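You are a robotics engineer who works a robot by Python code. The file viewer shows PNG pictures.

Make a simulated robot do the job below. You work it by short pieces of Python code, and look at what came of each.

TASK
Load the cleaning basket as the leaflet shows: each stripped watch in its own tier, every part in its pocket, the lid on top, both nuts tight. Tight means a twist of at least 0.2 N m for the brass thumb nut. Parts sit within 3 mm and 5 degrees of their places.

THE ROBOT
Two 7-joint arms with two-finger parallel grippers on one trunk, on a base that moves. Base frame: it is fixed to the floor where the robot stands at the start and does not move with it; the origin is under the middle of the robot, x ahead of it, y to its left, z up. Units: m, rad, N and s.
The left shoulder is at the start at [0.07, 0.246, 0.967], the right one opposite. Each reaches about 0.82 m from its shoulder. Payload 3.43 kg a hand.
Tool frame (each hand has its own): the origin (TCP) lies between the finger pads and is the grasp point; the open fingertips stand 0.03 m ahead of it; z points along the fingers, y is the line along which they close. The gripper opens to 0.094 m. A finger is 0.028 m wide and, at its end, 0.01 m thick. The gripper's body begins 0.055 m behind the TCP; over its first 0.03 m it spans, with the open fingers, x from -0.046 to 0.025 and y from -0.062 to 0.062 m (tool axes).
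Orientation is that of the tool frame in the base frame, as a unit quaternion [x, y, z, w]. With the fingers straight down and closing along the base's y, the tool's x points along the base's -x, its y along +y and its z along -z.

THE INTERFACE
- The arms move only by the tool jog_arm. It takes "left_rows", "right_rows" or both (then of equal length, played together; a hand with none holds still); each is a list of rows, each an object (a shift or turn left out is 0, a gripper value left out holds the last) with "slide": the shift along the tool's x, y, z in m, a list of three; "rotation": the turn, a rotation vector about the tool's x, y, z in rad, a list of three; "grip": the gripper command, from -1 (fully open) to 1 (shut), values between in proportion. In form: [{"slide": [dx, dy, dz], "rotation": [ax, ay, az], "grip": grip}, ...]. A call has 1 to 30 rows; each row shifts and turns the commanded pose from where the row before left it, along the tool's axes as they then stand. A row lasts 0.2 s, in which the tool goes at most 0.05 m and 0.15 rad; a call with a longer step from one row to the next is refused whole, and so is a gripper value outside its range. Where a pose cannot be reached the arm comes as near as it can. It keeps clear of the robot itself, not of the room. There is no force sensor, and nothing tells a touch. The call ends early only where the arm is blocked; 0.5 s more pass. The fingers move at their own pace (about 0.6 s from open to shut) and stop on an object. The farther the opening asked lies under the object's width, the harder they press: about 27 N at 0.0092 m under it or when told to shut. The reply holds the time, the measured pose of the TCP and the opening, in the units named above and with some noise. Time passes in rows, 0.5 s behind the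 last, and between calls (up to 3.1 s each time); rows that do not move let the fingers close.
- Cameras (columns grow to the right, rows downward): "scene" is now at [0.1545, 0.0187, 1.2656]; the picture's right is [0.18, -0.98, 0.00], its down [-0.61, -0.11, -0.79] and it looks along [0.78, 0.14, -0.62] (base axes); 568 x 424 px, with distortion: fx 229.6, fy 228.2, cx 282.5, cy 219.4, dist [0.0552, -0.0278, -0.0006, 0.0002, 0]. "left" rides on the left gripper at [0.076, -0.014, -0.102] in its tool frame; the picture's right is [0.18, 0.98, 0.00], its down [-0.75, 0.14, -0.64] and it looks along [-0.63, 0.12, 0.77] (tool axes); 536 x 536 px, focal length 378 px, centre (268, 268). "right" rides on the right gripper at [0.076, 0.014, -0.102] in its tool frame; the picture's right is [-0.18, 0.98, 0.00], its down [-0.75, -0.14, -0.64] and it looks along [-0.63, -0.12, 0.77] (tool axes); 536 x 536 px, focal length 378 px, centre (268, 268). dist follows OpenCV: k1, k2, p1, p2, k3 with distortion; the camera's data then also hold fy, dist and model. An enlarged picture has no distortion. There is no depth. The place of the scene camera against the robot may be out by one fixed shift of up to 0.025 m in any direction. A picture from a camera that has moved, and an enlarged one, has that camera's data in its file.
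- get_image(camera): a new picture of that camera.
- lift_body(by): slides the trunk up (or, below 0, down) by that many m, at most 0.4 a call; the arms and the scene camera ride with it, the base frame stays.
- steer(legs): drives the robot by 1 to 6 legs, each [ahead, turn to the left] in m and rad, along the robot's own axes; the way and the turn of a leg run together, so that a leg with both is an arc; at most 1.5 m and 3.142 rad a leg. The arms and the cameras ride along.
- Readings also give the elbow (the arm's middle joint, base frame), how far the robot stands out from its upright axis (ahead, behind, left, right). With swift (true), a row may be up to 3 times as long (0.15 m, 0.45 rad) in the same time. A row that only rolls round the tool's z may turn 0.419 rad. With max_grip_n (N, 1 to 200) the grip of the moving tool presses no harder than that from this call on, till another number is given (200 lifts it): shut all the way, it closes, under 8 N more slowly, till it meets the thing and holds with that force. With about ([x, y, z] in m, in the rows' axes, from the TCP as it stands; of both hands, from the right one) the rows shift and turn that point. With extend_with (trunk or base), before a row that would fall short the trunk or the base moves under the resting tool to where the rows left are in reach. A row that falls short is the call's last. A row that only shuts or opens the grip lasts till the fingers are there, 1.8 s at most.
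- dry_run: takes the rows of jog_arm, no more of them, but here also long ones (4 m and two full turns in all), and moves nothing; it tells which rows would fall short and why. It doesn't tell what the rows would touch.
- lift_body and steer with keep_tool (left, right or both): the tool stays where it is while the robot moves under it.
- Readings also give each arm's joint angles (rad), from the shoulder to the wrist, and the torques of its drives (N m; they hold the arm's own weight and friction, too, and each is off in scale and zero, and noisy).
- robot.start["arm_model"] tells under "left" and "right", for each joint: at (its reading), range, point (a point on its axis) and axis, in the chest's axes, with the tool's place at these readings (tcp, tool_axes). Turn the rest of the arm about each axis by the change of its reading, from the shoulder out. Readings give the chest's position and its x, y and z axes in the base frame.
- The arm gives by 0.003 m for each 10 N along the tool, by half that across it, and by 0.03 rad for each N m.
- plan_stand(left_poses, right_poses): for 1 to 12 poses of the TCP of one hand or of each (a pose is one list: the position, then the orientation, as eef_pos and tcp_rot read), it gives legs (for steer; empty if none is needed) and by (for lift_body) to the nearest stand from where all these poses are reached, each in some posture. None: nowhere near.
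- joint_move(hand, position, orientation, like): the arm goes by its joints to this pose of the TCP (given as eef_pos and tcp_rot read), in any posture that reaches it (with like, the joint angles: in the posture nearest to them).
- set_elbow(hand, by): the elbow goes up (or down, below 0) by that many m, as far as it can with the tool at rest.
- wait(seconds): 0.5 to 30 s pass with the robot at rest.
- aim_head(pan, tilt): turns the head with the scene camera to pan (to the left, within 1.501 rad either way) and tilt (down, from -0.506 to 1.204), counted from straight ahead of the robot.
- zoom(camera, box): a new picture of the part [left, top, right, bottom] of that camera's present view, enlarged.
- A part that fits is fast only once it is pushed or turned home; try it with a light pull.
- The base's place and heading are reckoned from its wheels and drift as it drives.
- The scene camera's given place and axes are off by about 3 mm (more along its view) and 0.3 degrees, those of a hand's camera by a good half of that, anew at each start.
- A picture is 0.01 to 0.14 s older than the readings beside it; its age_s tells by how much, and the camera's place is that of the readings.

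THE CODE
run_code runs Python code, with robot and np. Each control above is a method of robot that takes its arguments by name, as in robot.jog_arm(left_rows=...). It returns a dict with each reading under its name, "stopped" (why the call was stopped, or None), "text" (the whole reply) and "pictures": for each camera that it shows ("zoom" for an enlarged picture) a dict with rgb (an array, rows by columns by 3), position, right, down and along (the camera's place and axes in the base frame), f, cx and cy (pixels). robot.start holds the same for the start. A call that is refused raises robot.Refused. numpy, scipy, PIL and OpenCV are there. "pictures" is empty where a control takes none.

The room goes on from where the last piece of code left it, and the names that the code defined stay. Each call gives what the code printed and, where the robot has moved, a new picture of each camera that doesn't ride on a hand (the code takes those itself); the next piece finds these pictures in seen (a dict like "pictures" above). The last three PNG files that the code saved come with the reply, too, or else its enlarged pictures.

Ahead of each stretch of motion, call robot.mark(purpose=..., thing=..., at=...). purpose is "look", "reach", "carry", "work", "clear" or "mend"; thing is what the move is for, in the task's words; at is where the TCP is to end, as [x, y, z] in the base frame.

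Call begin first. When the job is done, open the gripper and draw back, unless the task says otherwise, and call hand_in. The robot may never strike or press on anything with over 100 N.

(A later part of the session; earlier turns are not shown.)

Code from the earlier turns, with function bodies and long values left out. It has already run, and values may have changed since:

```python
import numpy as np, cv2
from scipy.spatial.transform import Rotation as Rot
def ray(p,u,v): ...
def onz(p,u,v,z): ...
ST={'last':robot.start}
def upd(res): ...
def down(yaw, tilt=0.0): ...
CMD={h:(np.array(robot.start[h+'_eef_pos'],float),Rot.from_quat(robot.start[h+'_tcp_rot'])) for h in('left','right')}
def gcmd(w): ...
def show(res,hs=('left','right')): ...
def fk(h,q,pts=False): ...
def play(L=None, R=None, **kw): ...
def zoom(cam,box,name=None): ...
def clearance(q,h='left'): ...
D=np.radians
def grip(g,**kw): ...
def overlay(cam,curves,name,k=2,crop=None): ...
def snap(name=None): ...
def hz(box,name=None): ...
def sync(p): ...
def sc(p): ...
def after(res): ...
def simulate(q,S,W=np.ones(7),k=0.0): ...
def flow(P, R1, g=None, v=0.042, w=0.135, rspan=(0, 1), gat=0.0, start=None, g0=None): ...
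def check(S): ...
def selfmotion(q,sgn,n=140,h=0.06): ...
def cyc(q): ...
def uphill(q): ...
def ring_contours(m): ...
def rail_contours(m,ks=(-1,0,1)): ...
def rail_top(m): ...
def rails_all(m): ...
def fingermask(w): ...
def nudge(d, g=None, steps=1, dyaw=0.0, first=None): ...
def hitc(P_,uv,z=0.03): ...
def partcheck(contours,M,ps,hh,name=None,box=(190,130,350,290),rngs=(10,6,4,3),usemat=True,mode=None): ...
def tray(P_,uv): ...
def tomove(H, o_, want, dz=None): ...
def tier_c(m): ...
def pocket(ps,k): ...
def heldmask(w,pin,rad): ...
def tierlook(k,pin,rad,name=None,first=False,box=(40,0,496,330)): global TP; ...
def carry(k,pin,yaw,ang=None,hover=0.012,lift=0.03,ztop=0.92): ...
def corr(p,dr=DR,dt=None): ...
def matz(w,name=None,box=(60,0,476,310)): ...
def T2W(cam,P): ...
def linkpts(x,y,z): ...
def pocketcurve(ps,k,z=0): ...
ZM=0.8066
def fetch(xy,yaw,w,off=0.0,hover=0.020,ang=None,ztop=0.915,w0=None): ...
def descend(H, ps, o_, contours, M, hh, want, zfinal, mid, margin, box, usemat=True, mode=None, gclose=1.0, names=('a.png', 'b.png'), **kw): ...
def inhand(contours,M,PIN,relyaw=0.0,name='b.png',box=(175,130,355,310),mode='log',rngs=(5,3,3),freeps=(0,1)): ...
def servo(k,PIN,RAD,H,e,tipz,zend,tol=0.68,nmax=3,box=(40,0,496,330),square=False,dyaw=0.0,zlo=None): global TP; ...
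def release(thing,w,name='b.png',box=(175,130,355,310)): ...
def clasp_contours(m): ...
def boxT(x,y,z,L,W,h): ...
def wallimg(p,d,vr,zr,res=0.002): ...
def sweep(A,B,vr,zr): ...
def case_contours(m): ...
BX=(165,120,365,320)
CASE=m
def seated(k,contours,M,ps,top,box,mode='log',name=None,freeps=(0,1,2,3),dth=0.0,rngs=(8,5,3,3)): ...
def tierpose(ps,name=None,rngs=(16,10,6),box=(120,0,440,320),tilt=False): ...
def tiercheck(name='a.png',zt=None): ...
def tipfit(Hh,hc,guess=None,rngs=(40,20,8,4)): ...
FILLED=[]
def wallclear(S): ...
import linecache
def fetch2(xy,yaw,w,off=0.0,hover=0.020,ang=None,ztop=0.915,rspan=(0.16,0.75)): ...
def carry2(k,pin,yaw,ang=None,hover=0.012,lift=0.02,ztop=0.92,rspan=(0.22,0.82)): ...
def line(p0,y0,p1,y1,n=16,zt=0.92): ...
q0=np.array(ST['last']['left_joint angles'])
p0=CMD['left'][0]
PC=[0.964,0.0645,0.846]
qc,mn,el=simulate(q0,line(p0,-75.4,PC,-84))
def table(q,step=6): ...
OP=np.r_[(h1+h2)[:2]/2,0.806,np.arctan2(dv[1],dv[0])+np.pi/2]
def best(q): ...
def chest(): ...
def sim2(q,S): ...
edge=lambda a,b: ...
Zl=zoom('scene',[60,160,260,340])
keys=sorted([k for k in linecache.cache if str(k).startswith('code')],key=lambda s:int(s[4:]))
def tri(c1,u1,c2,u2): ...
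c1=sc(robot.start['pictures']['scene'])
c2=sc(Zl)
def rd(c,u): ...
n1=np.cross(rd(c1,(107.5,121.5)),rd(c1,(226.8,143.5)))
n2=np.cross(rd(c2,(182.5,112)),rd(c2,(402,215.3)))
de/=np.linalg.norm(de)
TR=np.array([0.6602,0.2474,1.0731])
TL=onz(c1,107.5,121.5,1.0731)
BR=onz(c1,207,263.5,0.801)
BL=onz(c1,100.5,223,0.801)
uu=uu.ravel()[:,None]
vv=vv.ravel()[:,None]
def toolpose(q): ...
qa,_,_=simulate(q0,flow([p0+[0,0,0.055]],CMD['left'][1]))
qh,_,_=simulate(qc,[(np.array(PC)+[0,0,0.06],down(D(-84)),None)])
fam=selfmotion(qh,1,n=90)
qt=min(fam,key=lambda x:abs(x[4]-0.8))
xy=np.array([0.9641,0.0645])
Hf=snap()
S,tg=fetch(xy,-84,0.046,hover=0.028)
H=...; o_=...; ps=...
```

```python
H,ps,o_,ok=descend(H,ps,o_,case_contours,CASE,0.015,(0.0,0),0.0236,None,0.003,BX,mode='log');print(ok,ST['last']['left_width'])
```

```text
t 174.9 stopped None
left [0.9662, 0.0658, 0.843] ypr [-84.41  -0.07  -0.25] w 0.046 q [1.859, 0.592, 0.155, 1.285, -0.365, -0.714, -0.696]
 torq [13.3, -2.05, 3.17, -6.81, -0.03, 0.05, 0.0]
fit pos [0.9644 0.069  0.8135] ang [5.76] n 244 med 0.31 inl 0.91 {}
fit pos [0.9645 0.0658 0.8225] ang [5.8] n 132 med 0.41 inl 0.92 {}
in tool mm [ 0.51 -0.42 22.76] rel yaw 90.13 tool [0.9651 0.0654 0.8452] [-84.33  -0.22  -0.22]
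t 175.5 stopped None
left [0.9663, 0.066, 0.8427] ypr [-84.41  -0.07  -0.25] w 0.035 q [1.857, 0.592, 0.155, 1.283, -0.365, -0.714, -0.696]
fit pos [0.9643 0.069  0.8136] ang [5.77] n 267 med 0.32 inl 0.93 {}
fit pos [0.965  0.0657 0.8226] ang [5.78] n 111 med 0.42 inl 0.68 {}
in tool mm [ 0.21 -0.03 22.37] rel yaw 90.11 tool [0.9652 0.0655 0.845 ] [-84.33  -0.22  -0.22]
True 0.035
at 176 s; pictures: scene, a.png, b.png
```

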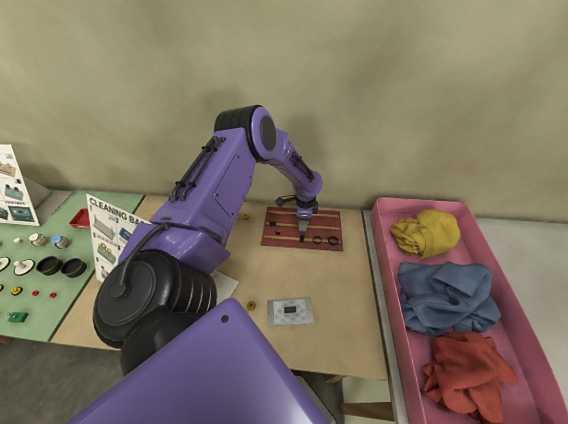

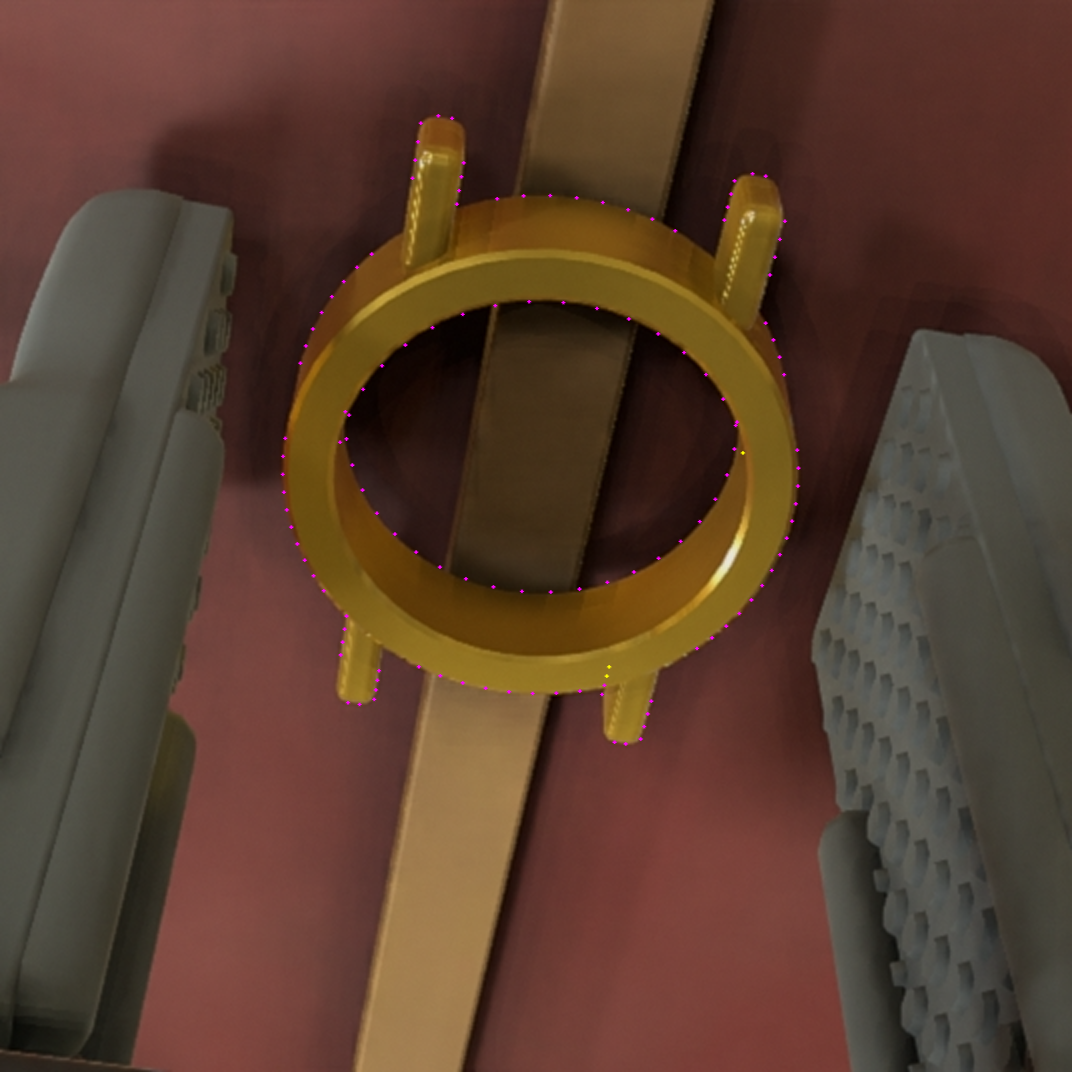

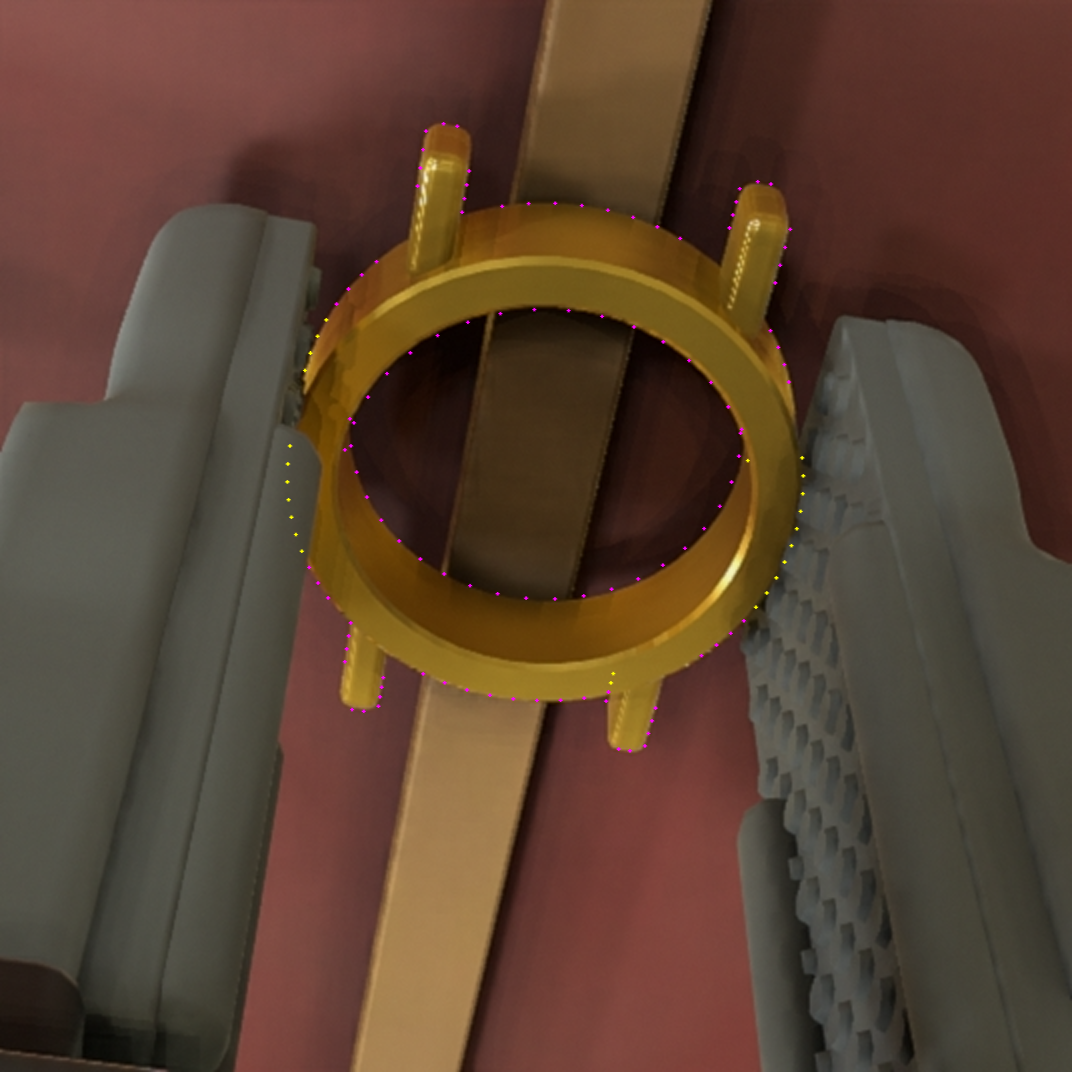

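```python
PIN=np.array([0.0001,0.0,0.0226]);RAD=(0.023,0.018,0.008);rel=90.11
sync(H);S,tg=carry('case',PIN,14.45-rel,hover=0.016);print(tg,wallclear(S))
if check(S) and wallclear(S)>0.006:
    robot.mark(purpose='carry',thing='gold case',at=[float(tg[0]),float(tg[1]),0.864])
    after(play(S))
    PIN,rel=inhand(case_contours,CASE,PIN,rel,box=BX,freeps=(0,1,3))
    H,ps,e,tipz=tierlook('case',PIN,RAD,'a.png');TP=ps
```

```text
[0.9498 0.4421 0.8768] 0.0249
sim q [ 2.706  1.316 -0.638  1.205 -0.481 -0.889 -1.207] min clear 0.17 elbow [0.706 0.393 1.293] rows 13
every row is in reach
t 178.6 stopped None
left [0.9495, 0.4416, 0.8781] ypr [-75.62   0.41  -0.03] w 0.035 q [2.52, 1.246, -0.569, 1.204, -0.328, -0.836, -1.295]
 torq [5.02, -15.41, 3.54, -6.96, -0.05, 0.07, 0.01] elbow [0.7165, 0.3779, 1.3038] leaflet clear [0.23 0.22 0.19 0.18 0.23 0.22]
fit pos [0.9473 0.4427 0.8559] ang [14.46] n 109 med 0.86 inl 0.52 {}
in hand [ 0.3  -0.02 22.6 ] rel yaw 90.14
fit pos [0.9411 0.416  0.8309] ang [14.21] n 67 med 0.26 inl 0.91 {}
pocket-part xy mm [2.14 1.21] tips over tier 17.63 tier-tool yaw 89.89 tilt [0.22 0.1 ]
at 179 s; pictures: scene, b.png, a.png
```

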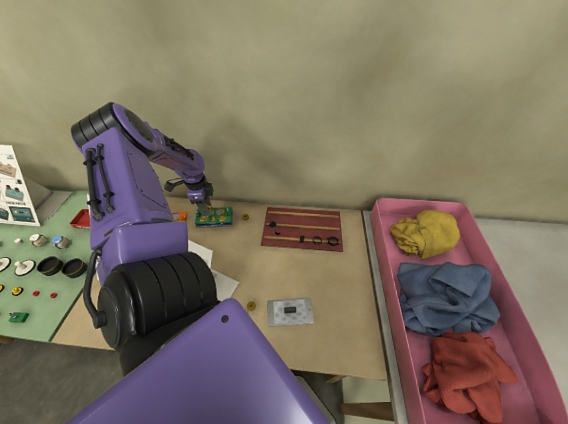

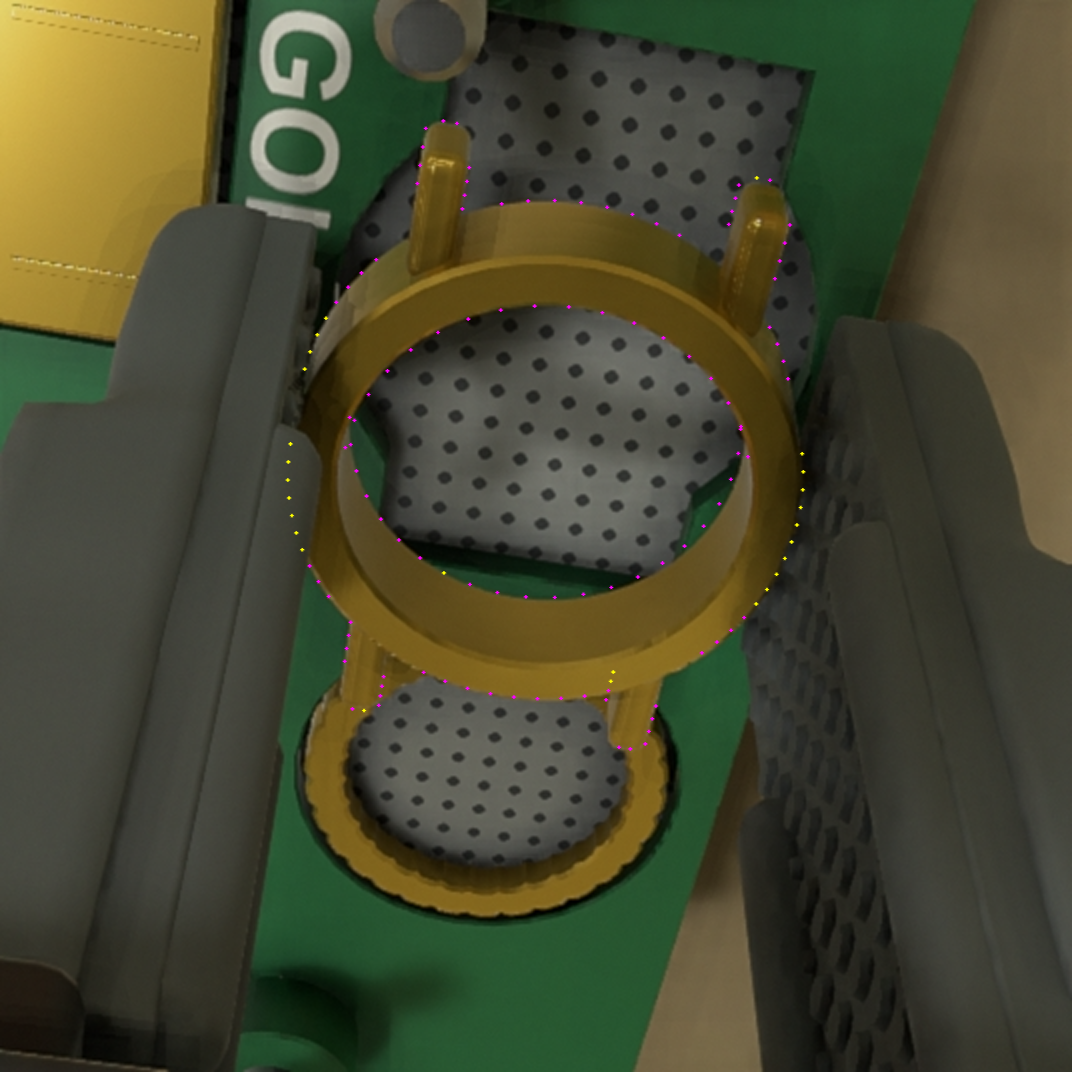

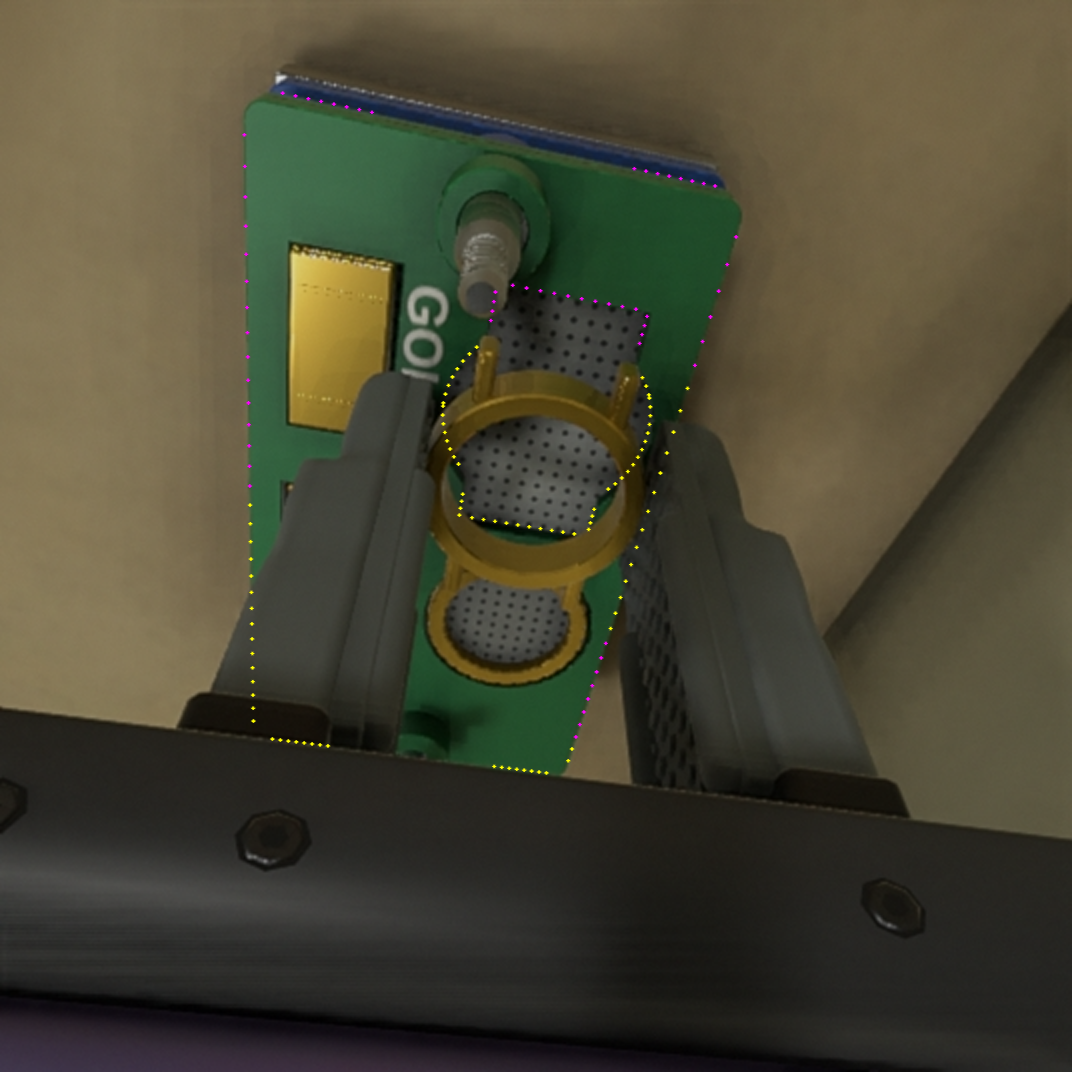

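```python
PIN=np.array([0.0001,0.0,0.0226])
H,ps,e,tipz=tierlook('case',PIN,RAD)
H,ps,e,tipz,ok=servo('case',PIN,RAD,H,e,tipz,0.0033,tol=0.62,dyaw=D(-0.2));print(ok)
Hf=hz(BX);overlay(Hf,[pocketcurve(ps,'case')],'a.png')
if ok: Hf=release('gold case',0.040,box=BX)
```

```text
fit pos [0.9411 0.416  0.8309] ang [14.22] n 66 med 0.29 inl 0.89 {}
pocket-part xy mm [2.06 1.4 ] tips over tier 17.66 tier-tool yaw 89.90 tilt [0.22 0.1 ]
t 179.6 stopped None
left [0.9515, 0.4419, 0.8629] ypr [-75.62   0.41  -0.03] w 0.035 q [2.428, 1.299, -0.452, 1.154, -0.377, -0.846, -1.276]
 torq [4.8, -14.53, 3.83, -6.87, -0.01, 0.06, 0.01]
fit pos [0.9404 0.413  0.8316] ang [14.35] n 58 med 0.16 inl 0.90 {}
pocket-part xy mm [ 0.31 -0.2 ] tips over tier 2.59 tier-tool yaw 90.03 tilt [0.26 0.04]
in tool [-0.32  0.24  9.99]
True
t 180.4 stopped None
left [0.9514, 0.4417, 0.8628] ypr [-75.62   0.41  -0.03] w 0.0401 q [2.424, 1.3, -0.449, 1.154, -0.377, -0.846, -1.276]
at 180 s; pictures: scene, a.png, b.png
```

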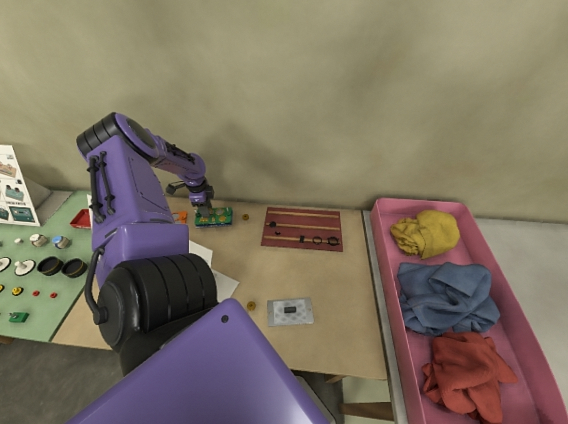

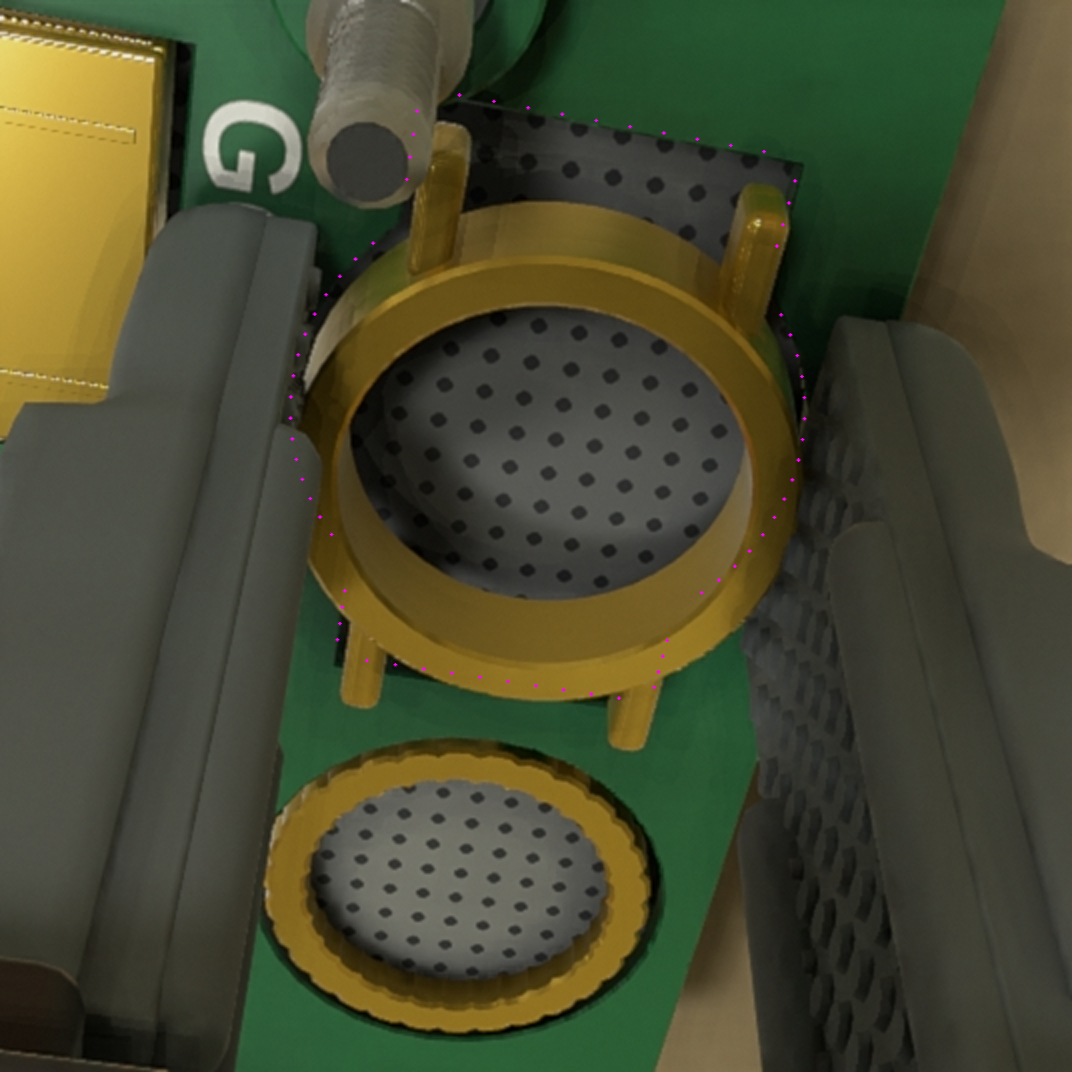

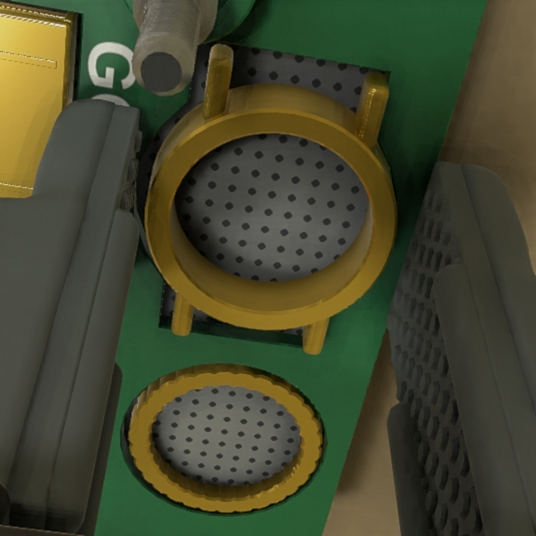

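```python
H,ps,e,tipz=tierlook('case',PIN,RAD)
seated('case',case_contours,CASE,ps,0.0075,BX,name='a.png',freeps=range(6))
Hq=hz((205,120,345,260),'b.png');zoom('scene',[190,195,240,235],'c.png')
```

```text
fit pos [0.9387 0.4134 0.8318] ang [14.86] n 60 med 0.27 inl 0.88 {}
pocket-part xy mm [-1.53  0.46] tips over tier 2.16 tier-tool yaw 90.54 tilt [0.25 0.04]
fit pos [0.9478 0.4417 0.8372] ang [14.73 -0.03 -0.65] n 133 med 0.33 inl 0.83 {}
case offset in tier mm [0.02 0.99 5.38] turn -0.1 tilt [-0.  -0.6]
at 180 s; pictures: a.png, b.png, c.png
```

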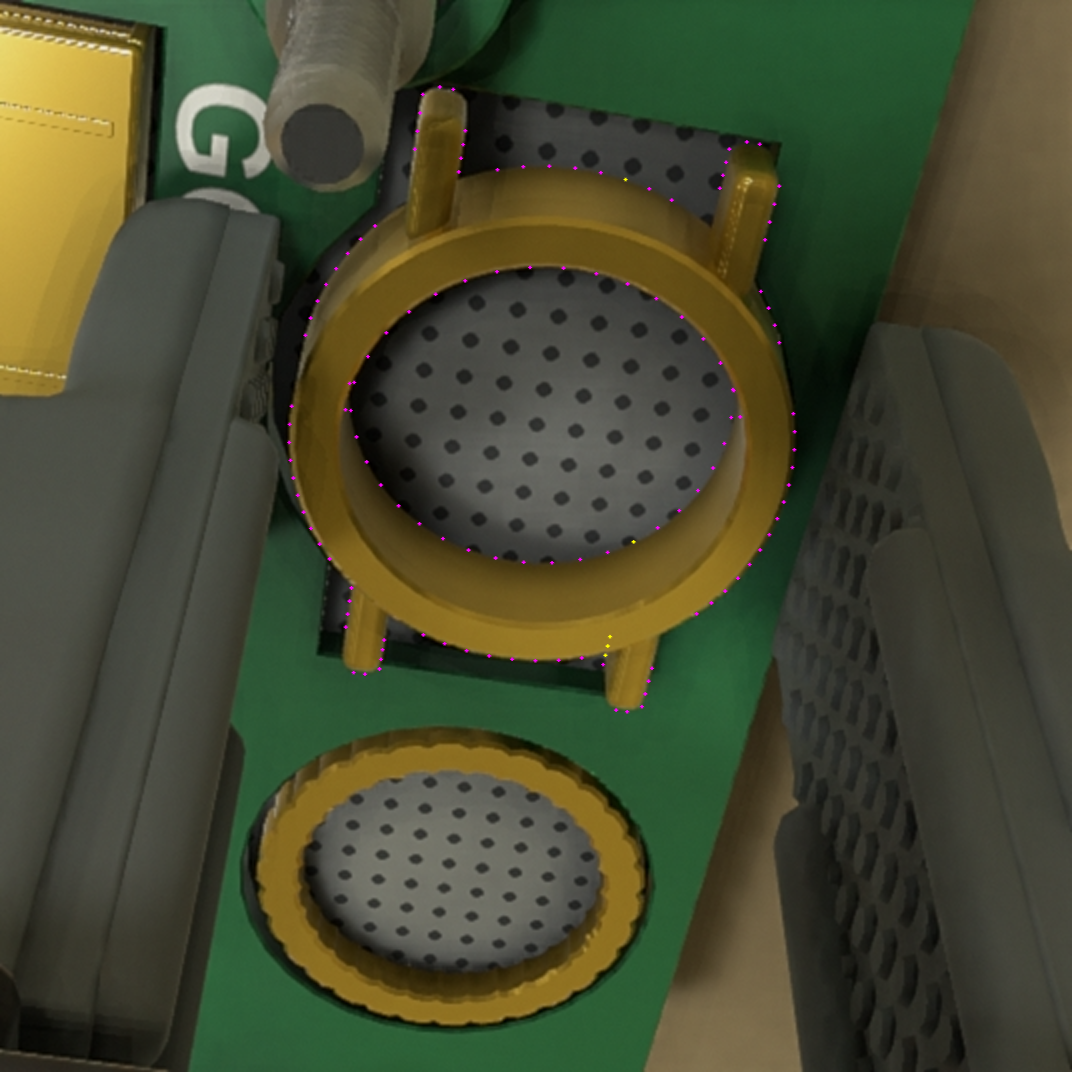

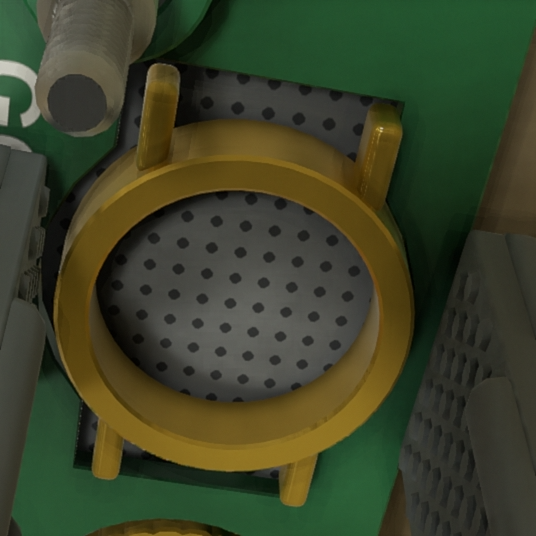

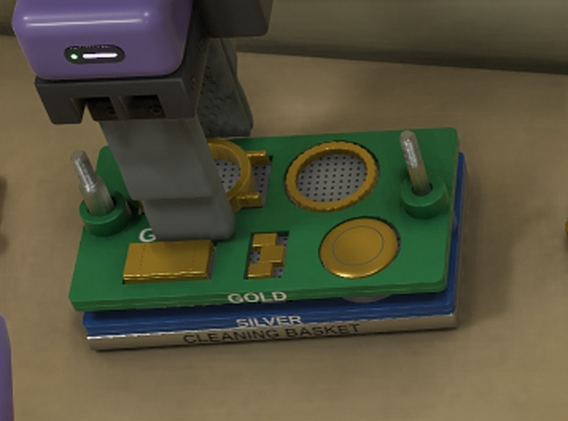

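```python
FILLED.append('case')
Hf=snap();sync(Hf);p0,Ra=CMD['left'];yo=np.degrees(OP[3])-90;R1=down(D(yo))
tg=np.r_[OP[:2],0.872]-R1.apply([0.004,0,0])
side=Ra.apply([0,1,0])
S=[(p0+side*0.0007+[0,0,0.005],Ra,None)]+flow([p0+side*0.0007+[0,0,0.03],np.r_[p0[:2]+[0,0.01],0.915],[0.922,0.52,0.922],np.r_[tg[:2]+[0.003,-0.012],0.90],tg],R1,g=gcmd(0.087),gat=0.2,start=(p0+side*0.0007+[0,0,0.005],Ra))
print(tg,wallclear(S));check(S)
q=np.array(ST['last']['left_joint angles'])
for s in S:
    q,mn,el=simulate(q,[s]);print(s[0].round(3),q.round(2),mn)
q2,mn,el=simulate(q,[(np.r_[tg[:2],z],R1,None) for z in (0.86,0.85,0.84,0.832)]);print(q2,mn)
_=table(q,8)
```

```text
[0.9007 0.5864 0.872 ] 0.025
sim q [ 2.872  1.471 -1.034  0.821 -0.071 -1.028 -1.59 ] min clear 0.112 elbow [0.684 0.416 1.254] rows 9
every row is in reach
[0.949 0.441 0.869] [ 2.47  1.28 -0.51  1.18 -0.35 -0.84 -1.29] 0.173
[0.949 0.441 0.885] [ 2.55  1.23 -0.6   1.21 -0.3  -0.84 -1.3 ] 0.184
[0.949 0.448 0.913] [ 2.66  1.16 -0.73  1.25 -0.23 -0.87 -1.33] 0.198
[0.938 0.481 0.92 ] [ 2.75  1.18 -0.85  1.21 -0.17 -0.9  -1.4 ] 0.183
[0.924 0.513 0.922] [ 2.82  1.2  -0.97  1.17 -0.1  -0.92 -1.48] 0.161
[0.913 0.546 0.917] [ 2.87  1.25 -1.06  1.08 -0.04 -0.96 -1.56] 0.143
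[0.903 0.575 0.899] [ 2.88  1.35 -1.09  0.95 -0.01 -1.   -1.6 ] 0.135
[0.901 0.584 0.881] [ 2.87  1.43 -1.06  0.86 -0.04 -1.02 -1.6 ] 0.12
[0.901 0.586 0.872] [ 2.87  1.47 -1.03  0.82 -0.07 -1.03 -1.59] 0.112
[ 2.948  1.649 -0.933  0.654 -0.281 -1.073 -1.535] 0.08
[ 0.7   0.8  -1.33  0.82  2.84 -1.79 -1.74] [0.721 0.307 1.111] 0.057
[ 0.89  0.84 -1.17  0.82  2.48 -1.65 -1.87] [0.738 0.303 1.137] 0.086
[ 1.09  0.91 -1.02  0.82  2.12 -1.5  -1.96] [0.748 0.306 1.167] 0.115
[ 1.29  0.99 -0.88  0.82  1.75 -1.34 -2.02] [0.752 0.318 1.197] 0.138
[ 1.49  1.09 -0.75  0.82  1.37 -1.2  -2.01] [0.747 0.335 1.224] 0.139
[ 1.7   1.19 -0.66  0.82  0.98 -1.09 -1.96] [0.736 0.356 1.243] 0.135
[ 1.94  1.3  -0.61  0.82  0.6  -1.03 -1.85] [0.72  0.378 1.254] 0.13
[ 2.24  1.39 -0.65  0.82  0.26 -1.01 -1.73] [0.703 0.398 1.257] 0.123
[ 2.59  1.45 -0.84  0.82  0.04 -1.02 -1.63] [0.69  0.41  1.256] 0.116
[ 2.96  1.48 -1.1   0.82 -0.1  -1.03 -1.58] [0.682 0.417 1.253] 0.112
at 180 s; pictures: scene
```

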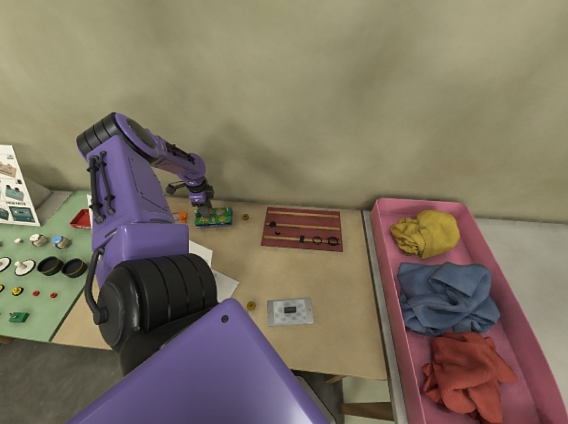

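```python
tg=np.r_[OP[:2],0.868]
S=[(p0+side*0.0007+[0,0,0.005],Ra,None)]+flow([p0+side*0.0007+[0,0,0.03],np.r_[p0[:2]+[0,0.01],0.915],[0.922,0.52,0.922],np.r_[tg[:2]+[0.003,-0.012],0.90],tg],R1,g=gcmd(0.087),gat=0.2,start=(p0+side*0.0007+[0,0,0.005],Ra))
if check(S):
    robot.mark(purpose='reach',thing='orange tier',at=[float(tg[0]),float(tg[1]),0.832])
    after(play(S))
    H,ps,o_=tierpose(OP,'a.png',tilt=True)
    zoom('scene',[130,160,250,250],'b.png')
    q=np.array(ST['last']['left_joint angles']);print(simulate(q,[(np.r_[tg[:2],z],R1,None) for z in (0.86,0.85,0.84,0.832)]))
```

```text
sim q [ 2.881  1.495 -1.032  0.791 -0.08  -1.039 -1.593] min clear 0.108 elbow [0.683 0.417 1.247] rows 9
every row is in reach
t 182.9 stopped None
left [0.9009, 0.5935, 0.869] ypr [-70.88   0.25  -0.04] w 0.0872 q [2.557, 1.492, -0.761, 0.764, -0.012, -1.045, -1.621]
 torq [1.65, -17.86, 1.99, -9.77, -0.04, 0.07, 0.03] elbow [0.6867, 0.4152, 1.2448] leaflet clear [0.22 0.17 0.13 0.11 0.15 0.15]
fit pos [0.9006 0.5943 0.806 ] ang [19.92  0.19  0.08] n 343 med 0.22 inl 0.96 {}
in tool [-0.61  1.01 63.04] [-179.75   -0.01  179.26] tool [0.8996 0.5945 0.8691] [-70.82   0.07  -0.06]
(array([ 2.717,  1.681, -0.613,  0.636, -0.376, -1.099, -1.511]), np.float64(0.074), array([0.671, 0.421, 1.201]))
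at 183 s; pictures: scene, a.png, b.png
```

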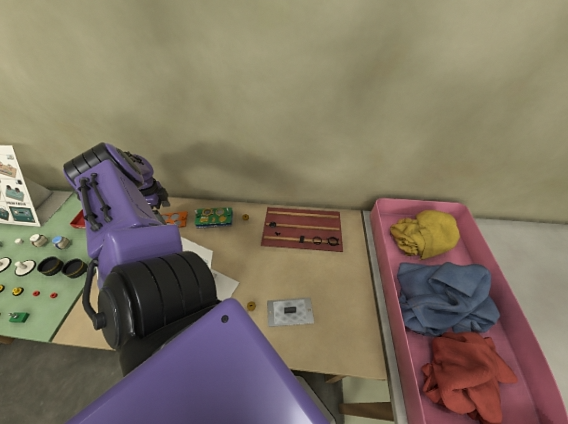

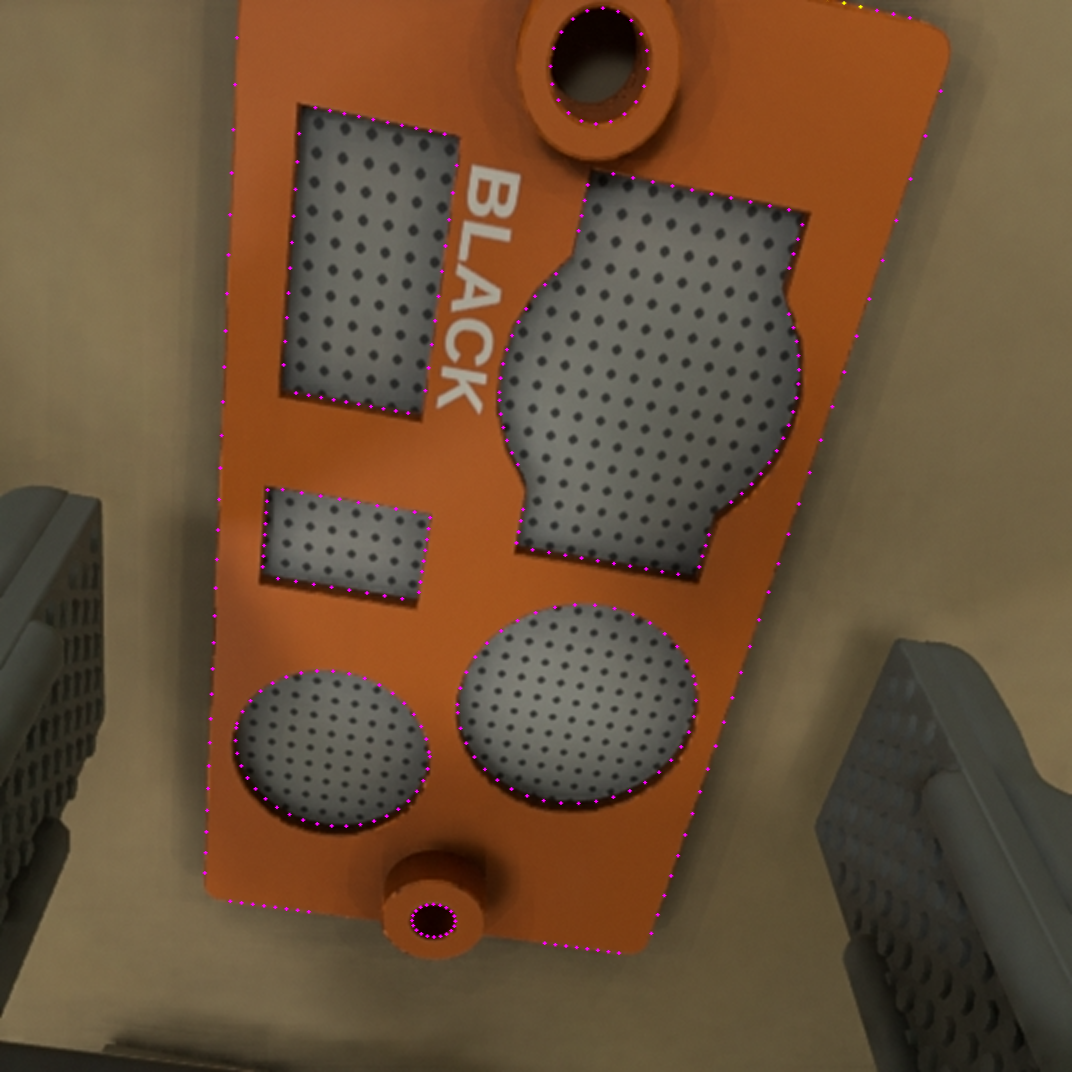

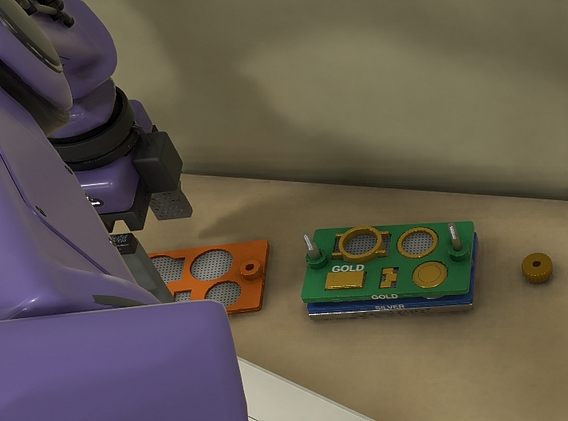

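```python
Zg=zoom('scene',[191,199,237,233],'b.png')
sync(H);d=tomove(H,o_,[0,0,0.037]);nudge(d,first=0.5,steps=1,dyaw=D(0.74))
q=np.array(ST['last']['left_joint angles']);print(clearance(q)[0].round(3))
H,ps,o_=tierpose(ps,'a.png')
print(simulate(q,[(H['tool'][0]-[0,0,z],H['tool'][1],None) for z in (0.004,0.008,0.011)]))
```

```text
t 183.9 stopped None
left [0.9021, 0.5935, 0.8428] ypr [-69.96   0.25  -0.04] w 0.0872 q [2.674, 1.655, -0.595, 0.646, -0.344, -1.11, -1.496]
 torq [1.71, -19.22, 2.95, -8.01, -0.05, 0.06, 0.05]
[0.211 0.138 0.095 0.082 0.156 0.162]
fit pos [0.9009 0.5936 0.8054] ang [19.94] n 343 med 0.30 inl 0.91 {}
in tool [ 0.92  0.2  36.57] [-179.99    0.25 -179.7 ] tool [0.9011 0.5926 0.842 ] [-69.76   0.26  -0.01]
(array([ 2.765,  1.715, -0.589,  0.591, -0.446, -1.134, -1.477]), np.float64(0.071), array([0.67 , 0.419, 1.192]))
at 184 s; pictures: scene, b.png, a.png
```

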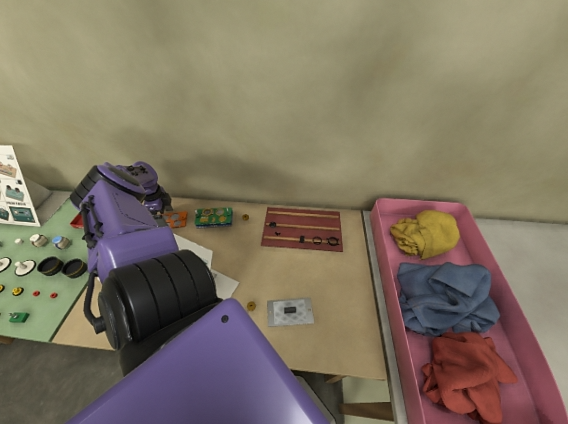

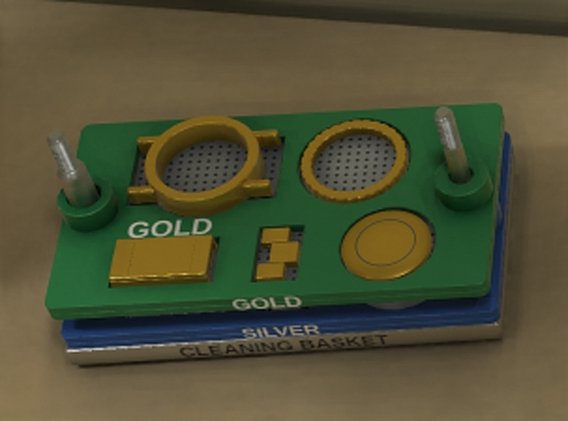

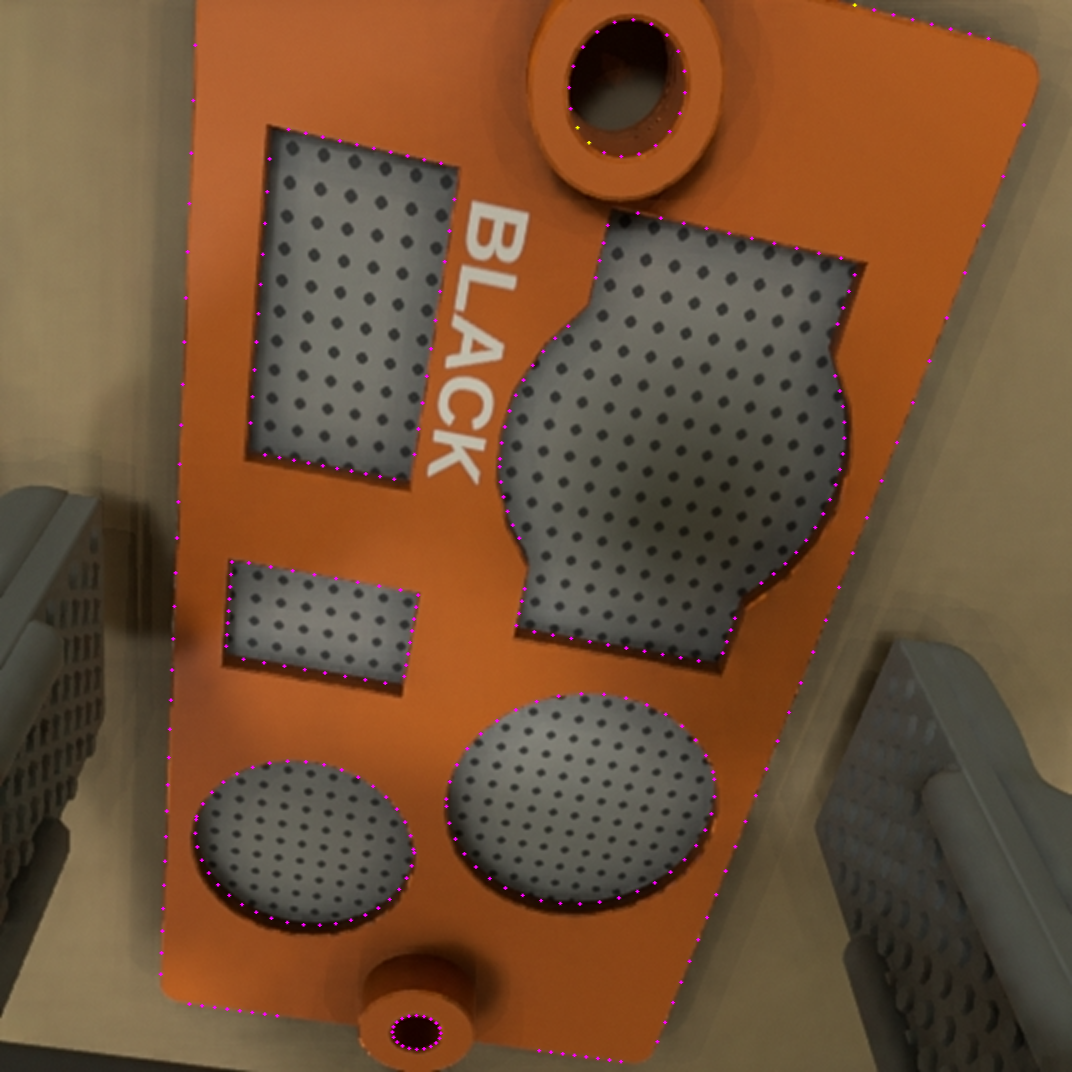

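```python
sync(H);d=tomove(H,o_,[0.0007,0,0.0263]);nudge(d,steps=2)
q=np.array(ST['last']['left_joint angles']);print(clearance(q)[0].round(3))
H,ps,o_=tierpose(ps,None,rngs=(8,6))
if 0.0248<o_[2]<0.0275 and abs(o_[1])<0.002:
    grip(1.0);print(ST['last']['left_width'])
    H,ps,o_=tierpose(ps,'a.png',rngs=(8,6),tilt=True);TIN=o_.copy()
keys=sorted([k for k in linecache.cache if str(k).startswith('code')],key=lambda s:int(s[4:]))
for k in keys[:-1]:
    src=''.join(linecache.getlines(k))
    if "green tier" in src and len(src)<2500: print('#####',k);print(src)
```

```text
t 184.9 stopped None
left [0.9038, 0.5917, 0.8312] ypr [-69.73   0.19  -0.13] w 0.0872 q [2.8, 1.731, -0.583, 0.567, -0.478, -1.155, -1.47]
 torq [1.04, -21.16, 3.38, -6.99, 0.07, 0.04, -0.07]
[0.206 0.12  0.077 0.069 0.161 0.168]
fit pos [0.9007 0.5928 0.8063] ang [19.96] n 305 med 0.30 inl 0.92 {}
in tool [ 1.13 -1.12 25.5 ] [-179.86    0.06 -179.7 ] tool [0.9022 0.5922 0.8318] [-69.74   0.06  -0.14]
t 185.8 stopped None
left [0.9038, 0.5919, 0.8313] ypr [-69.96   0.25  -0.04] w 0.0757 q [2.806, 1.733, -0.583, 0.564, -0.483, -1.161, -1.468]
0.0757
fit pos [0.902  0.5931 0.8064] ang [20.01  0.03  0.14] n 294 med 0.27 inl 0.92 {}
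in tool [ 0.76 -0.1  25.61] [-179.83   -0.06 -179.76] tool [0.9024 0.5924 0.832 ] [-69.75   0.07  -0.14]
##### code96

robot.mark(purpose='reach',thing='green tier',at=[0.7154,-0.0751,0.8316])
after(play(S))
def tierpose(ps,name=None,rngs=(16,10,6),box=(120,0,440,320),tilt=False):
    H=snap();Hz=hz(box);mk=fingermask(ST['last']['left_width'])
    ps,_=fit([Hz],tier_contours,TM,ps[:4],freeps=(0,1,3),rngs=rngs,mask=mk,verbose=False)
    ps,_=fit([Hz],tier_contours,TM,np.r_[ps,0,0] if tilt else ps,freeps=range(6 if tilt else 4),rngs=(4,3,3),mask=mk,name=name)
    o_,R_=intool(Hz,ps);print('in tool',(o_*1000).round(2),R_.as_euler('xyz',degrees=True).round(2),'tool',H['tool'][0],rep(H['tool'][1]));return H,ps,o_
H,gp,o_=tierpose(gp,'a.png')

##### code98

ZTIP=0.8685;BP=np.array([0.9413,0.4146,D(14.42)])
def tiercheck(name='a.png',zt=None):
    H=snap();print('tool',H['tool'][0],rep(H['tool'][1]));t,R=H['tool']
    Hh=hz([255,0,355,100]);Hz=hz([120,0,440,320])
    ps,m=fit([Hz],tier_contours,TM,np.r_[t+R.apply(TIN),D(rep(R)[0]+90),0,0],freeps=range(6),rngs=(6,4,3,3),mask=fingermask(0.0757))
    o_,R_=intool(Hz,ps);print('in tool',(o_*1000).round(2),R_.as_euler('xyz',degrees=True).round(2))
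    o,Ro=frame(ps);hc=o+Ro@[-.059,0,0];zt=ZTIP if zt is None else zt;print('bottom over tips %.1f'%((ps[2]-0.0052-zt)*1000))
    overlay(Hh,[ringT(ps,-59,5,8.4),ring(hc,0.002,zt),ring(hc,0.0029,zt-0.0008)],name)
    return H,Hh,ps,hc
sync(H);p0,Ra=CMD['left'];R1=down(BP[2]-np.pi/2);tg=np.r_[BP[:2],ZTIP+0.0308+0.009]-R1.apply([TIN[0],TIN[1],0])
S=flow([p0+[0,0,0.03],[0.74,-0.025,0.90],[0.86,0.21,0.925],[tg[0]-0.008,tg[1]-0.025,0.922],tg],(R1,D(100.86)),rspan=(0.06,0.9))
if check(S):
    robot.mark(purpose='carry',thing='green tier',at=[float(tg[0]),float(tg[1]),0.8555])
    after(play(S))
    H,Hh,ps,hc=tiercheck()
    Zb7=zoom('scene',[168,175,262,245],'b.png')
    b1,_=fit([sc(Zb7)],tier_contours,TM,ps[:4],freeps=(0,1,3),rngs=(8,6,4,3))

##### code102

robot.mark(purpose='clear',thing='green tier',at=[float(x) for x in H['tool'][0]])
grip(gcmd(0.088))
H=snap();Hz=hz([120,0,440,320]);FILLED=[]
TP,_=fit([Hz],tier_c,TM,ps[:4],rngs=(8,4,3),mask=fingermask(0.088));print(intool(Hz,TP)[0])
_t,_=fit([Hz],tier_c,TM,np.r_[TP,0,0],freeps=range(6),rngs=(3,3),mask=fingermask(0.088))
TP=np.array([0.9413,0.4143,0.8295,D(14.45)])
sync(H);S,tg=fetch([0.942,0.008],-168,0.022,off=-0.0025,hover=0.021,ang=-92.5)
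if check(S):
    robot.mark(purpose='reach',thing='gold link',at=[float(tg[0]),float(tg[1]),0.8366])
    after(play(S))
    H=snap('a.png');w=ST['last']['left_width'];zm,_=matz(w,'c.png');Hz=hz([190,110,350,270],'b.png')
at 186 s; pictures: scene, a.png
```

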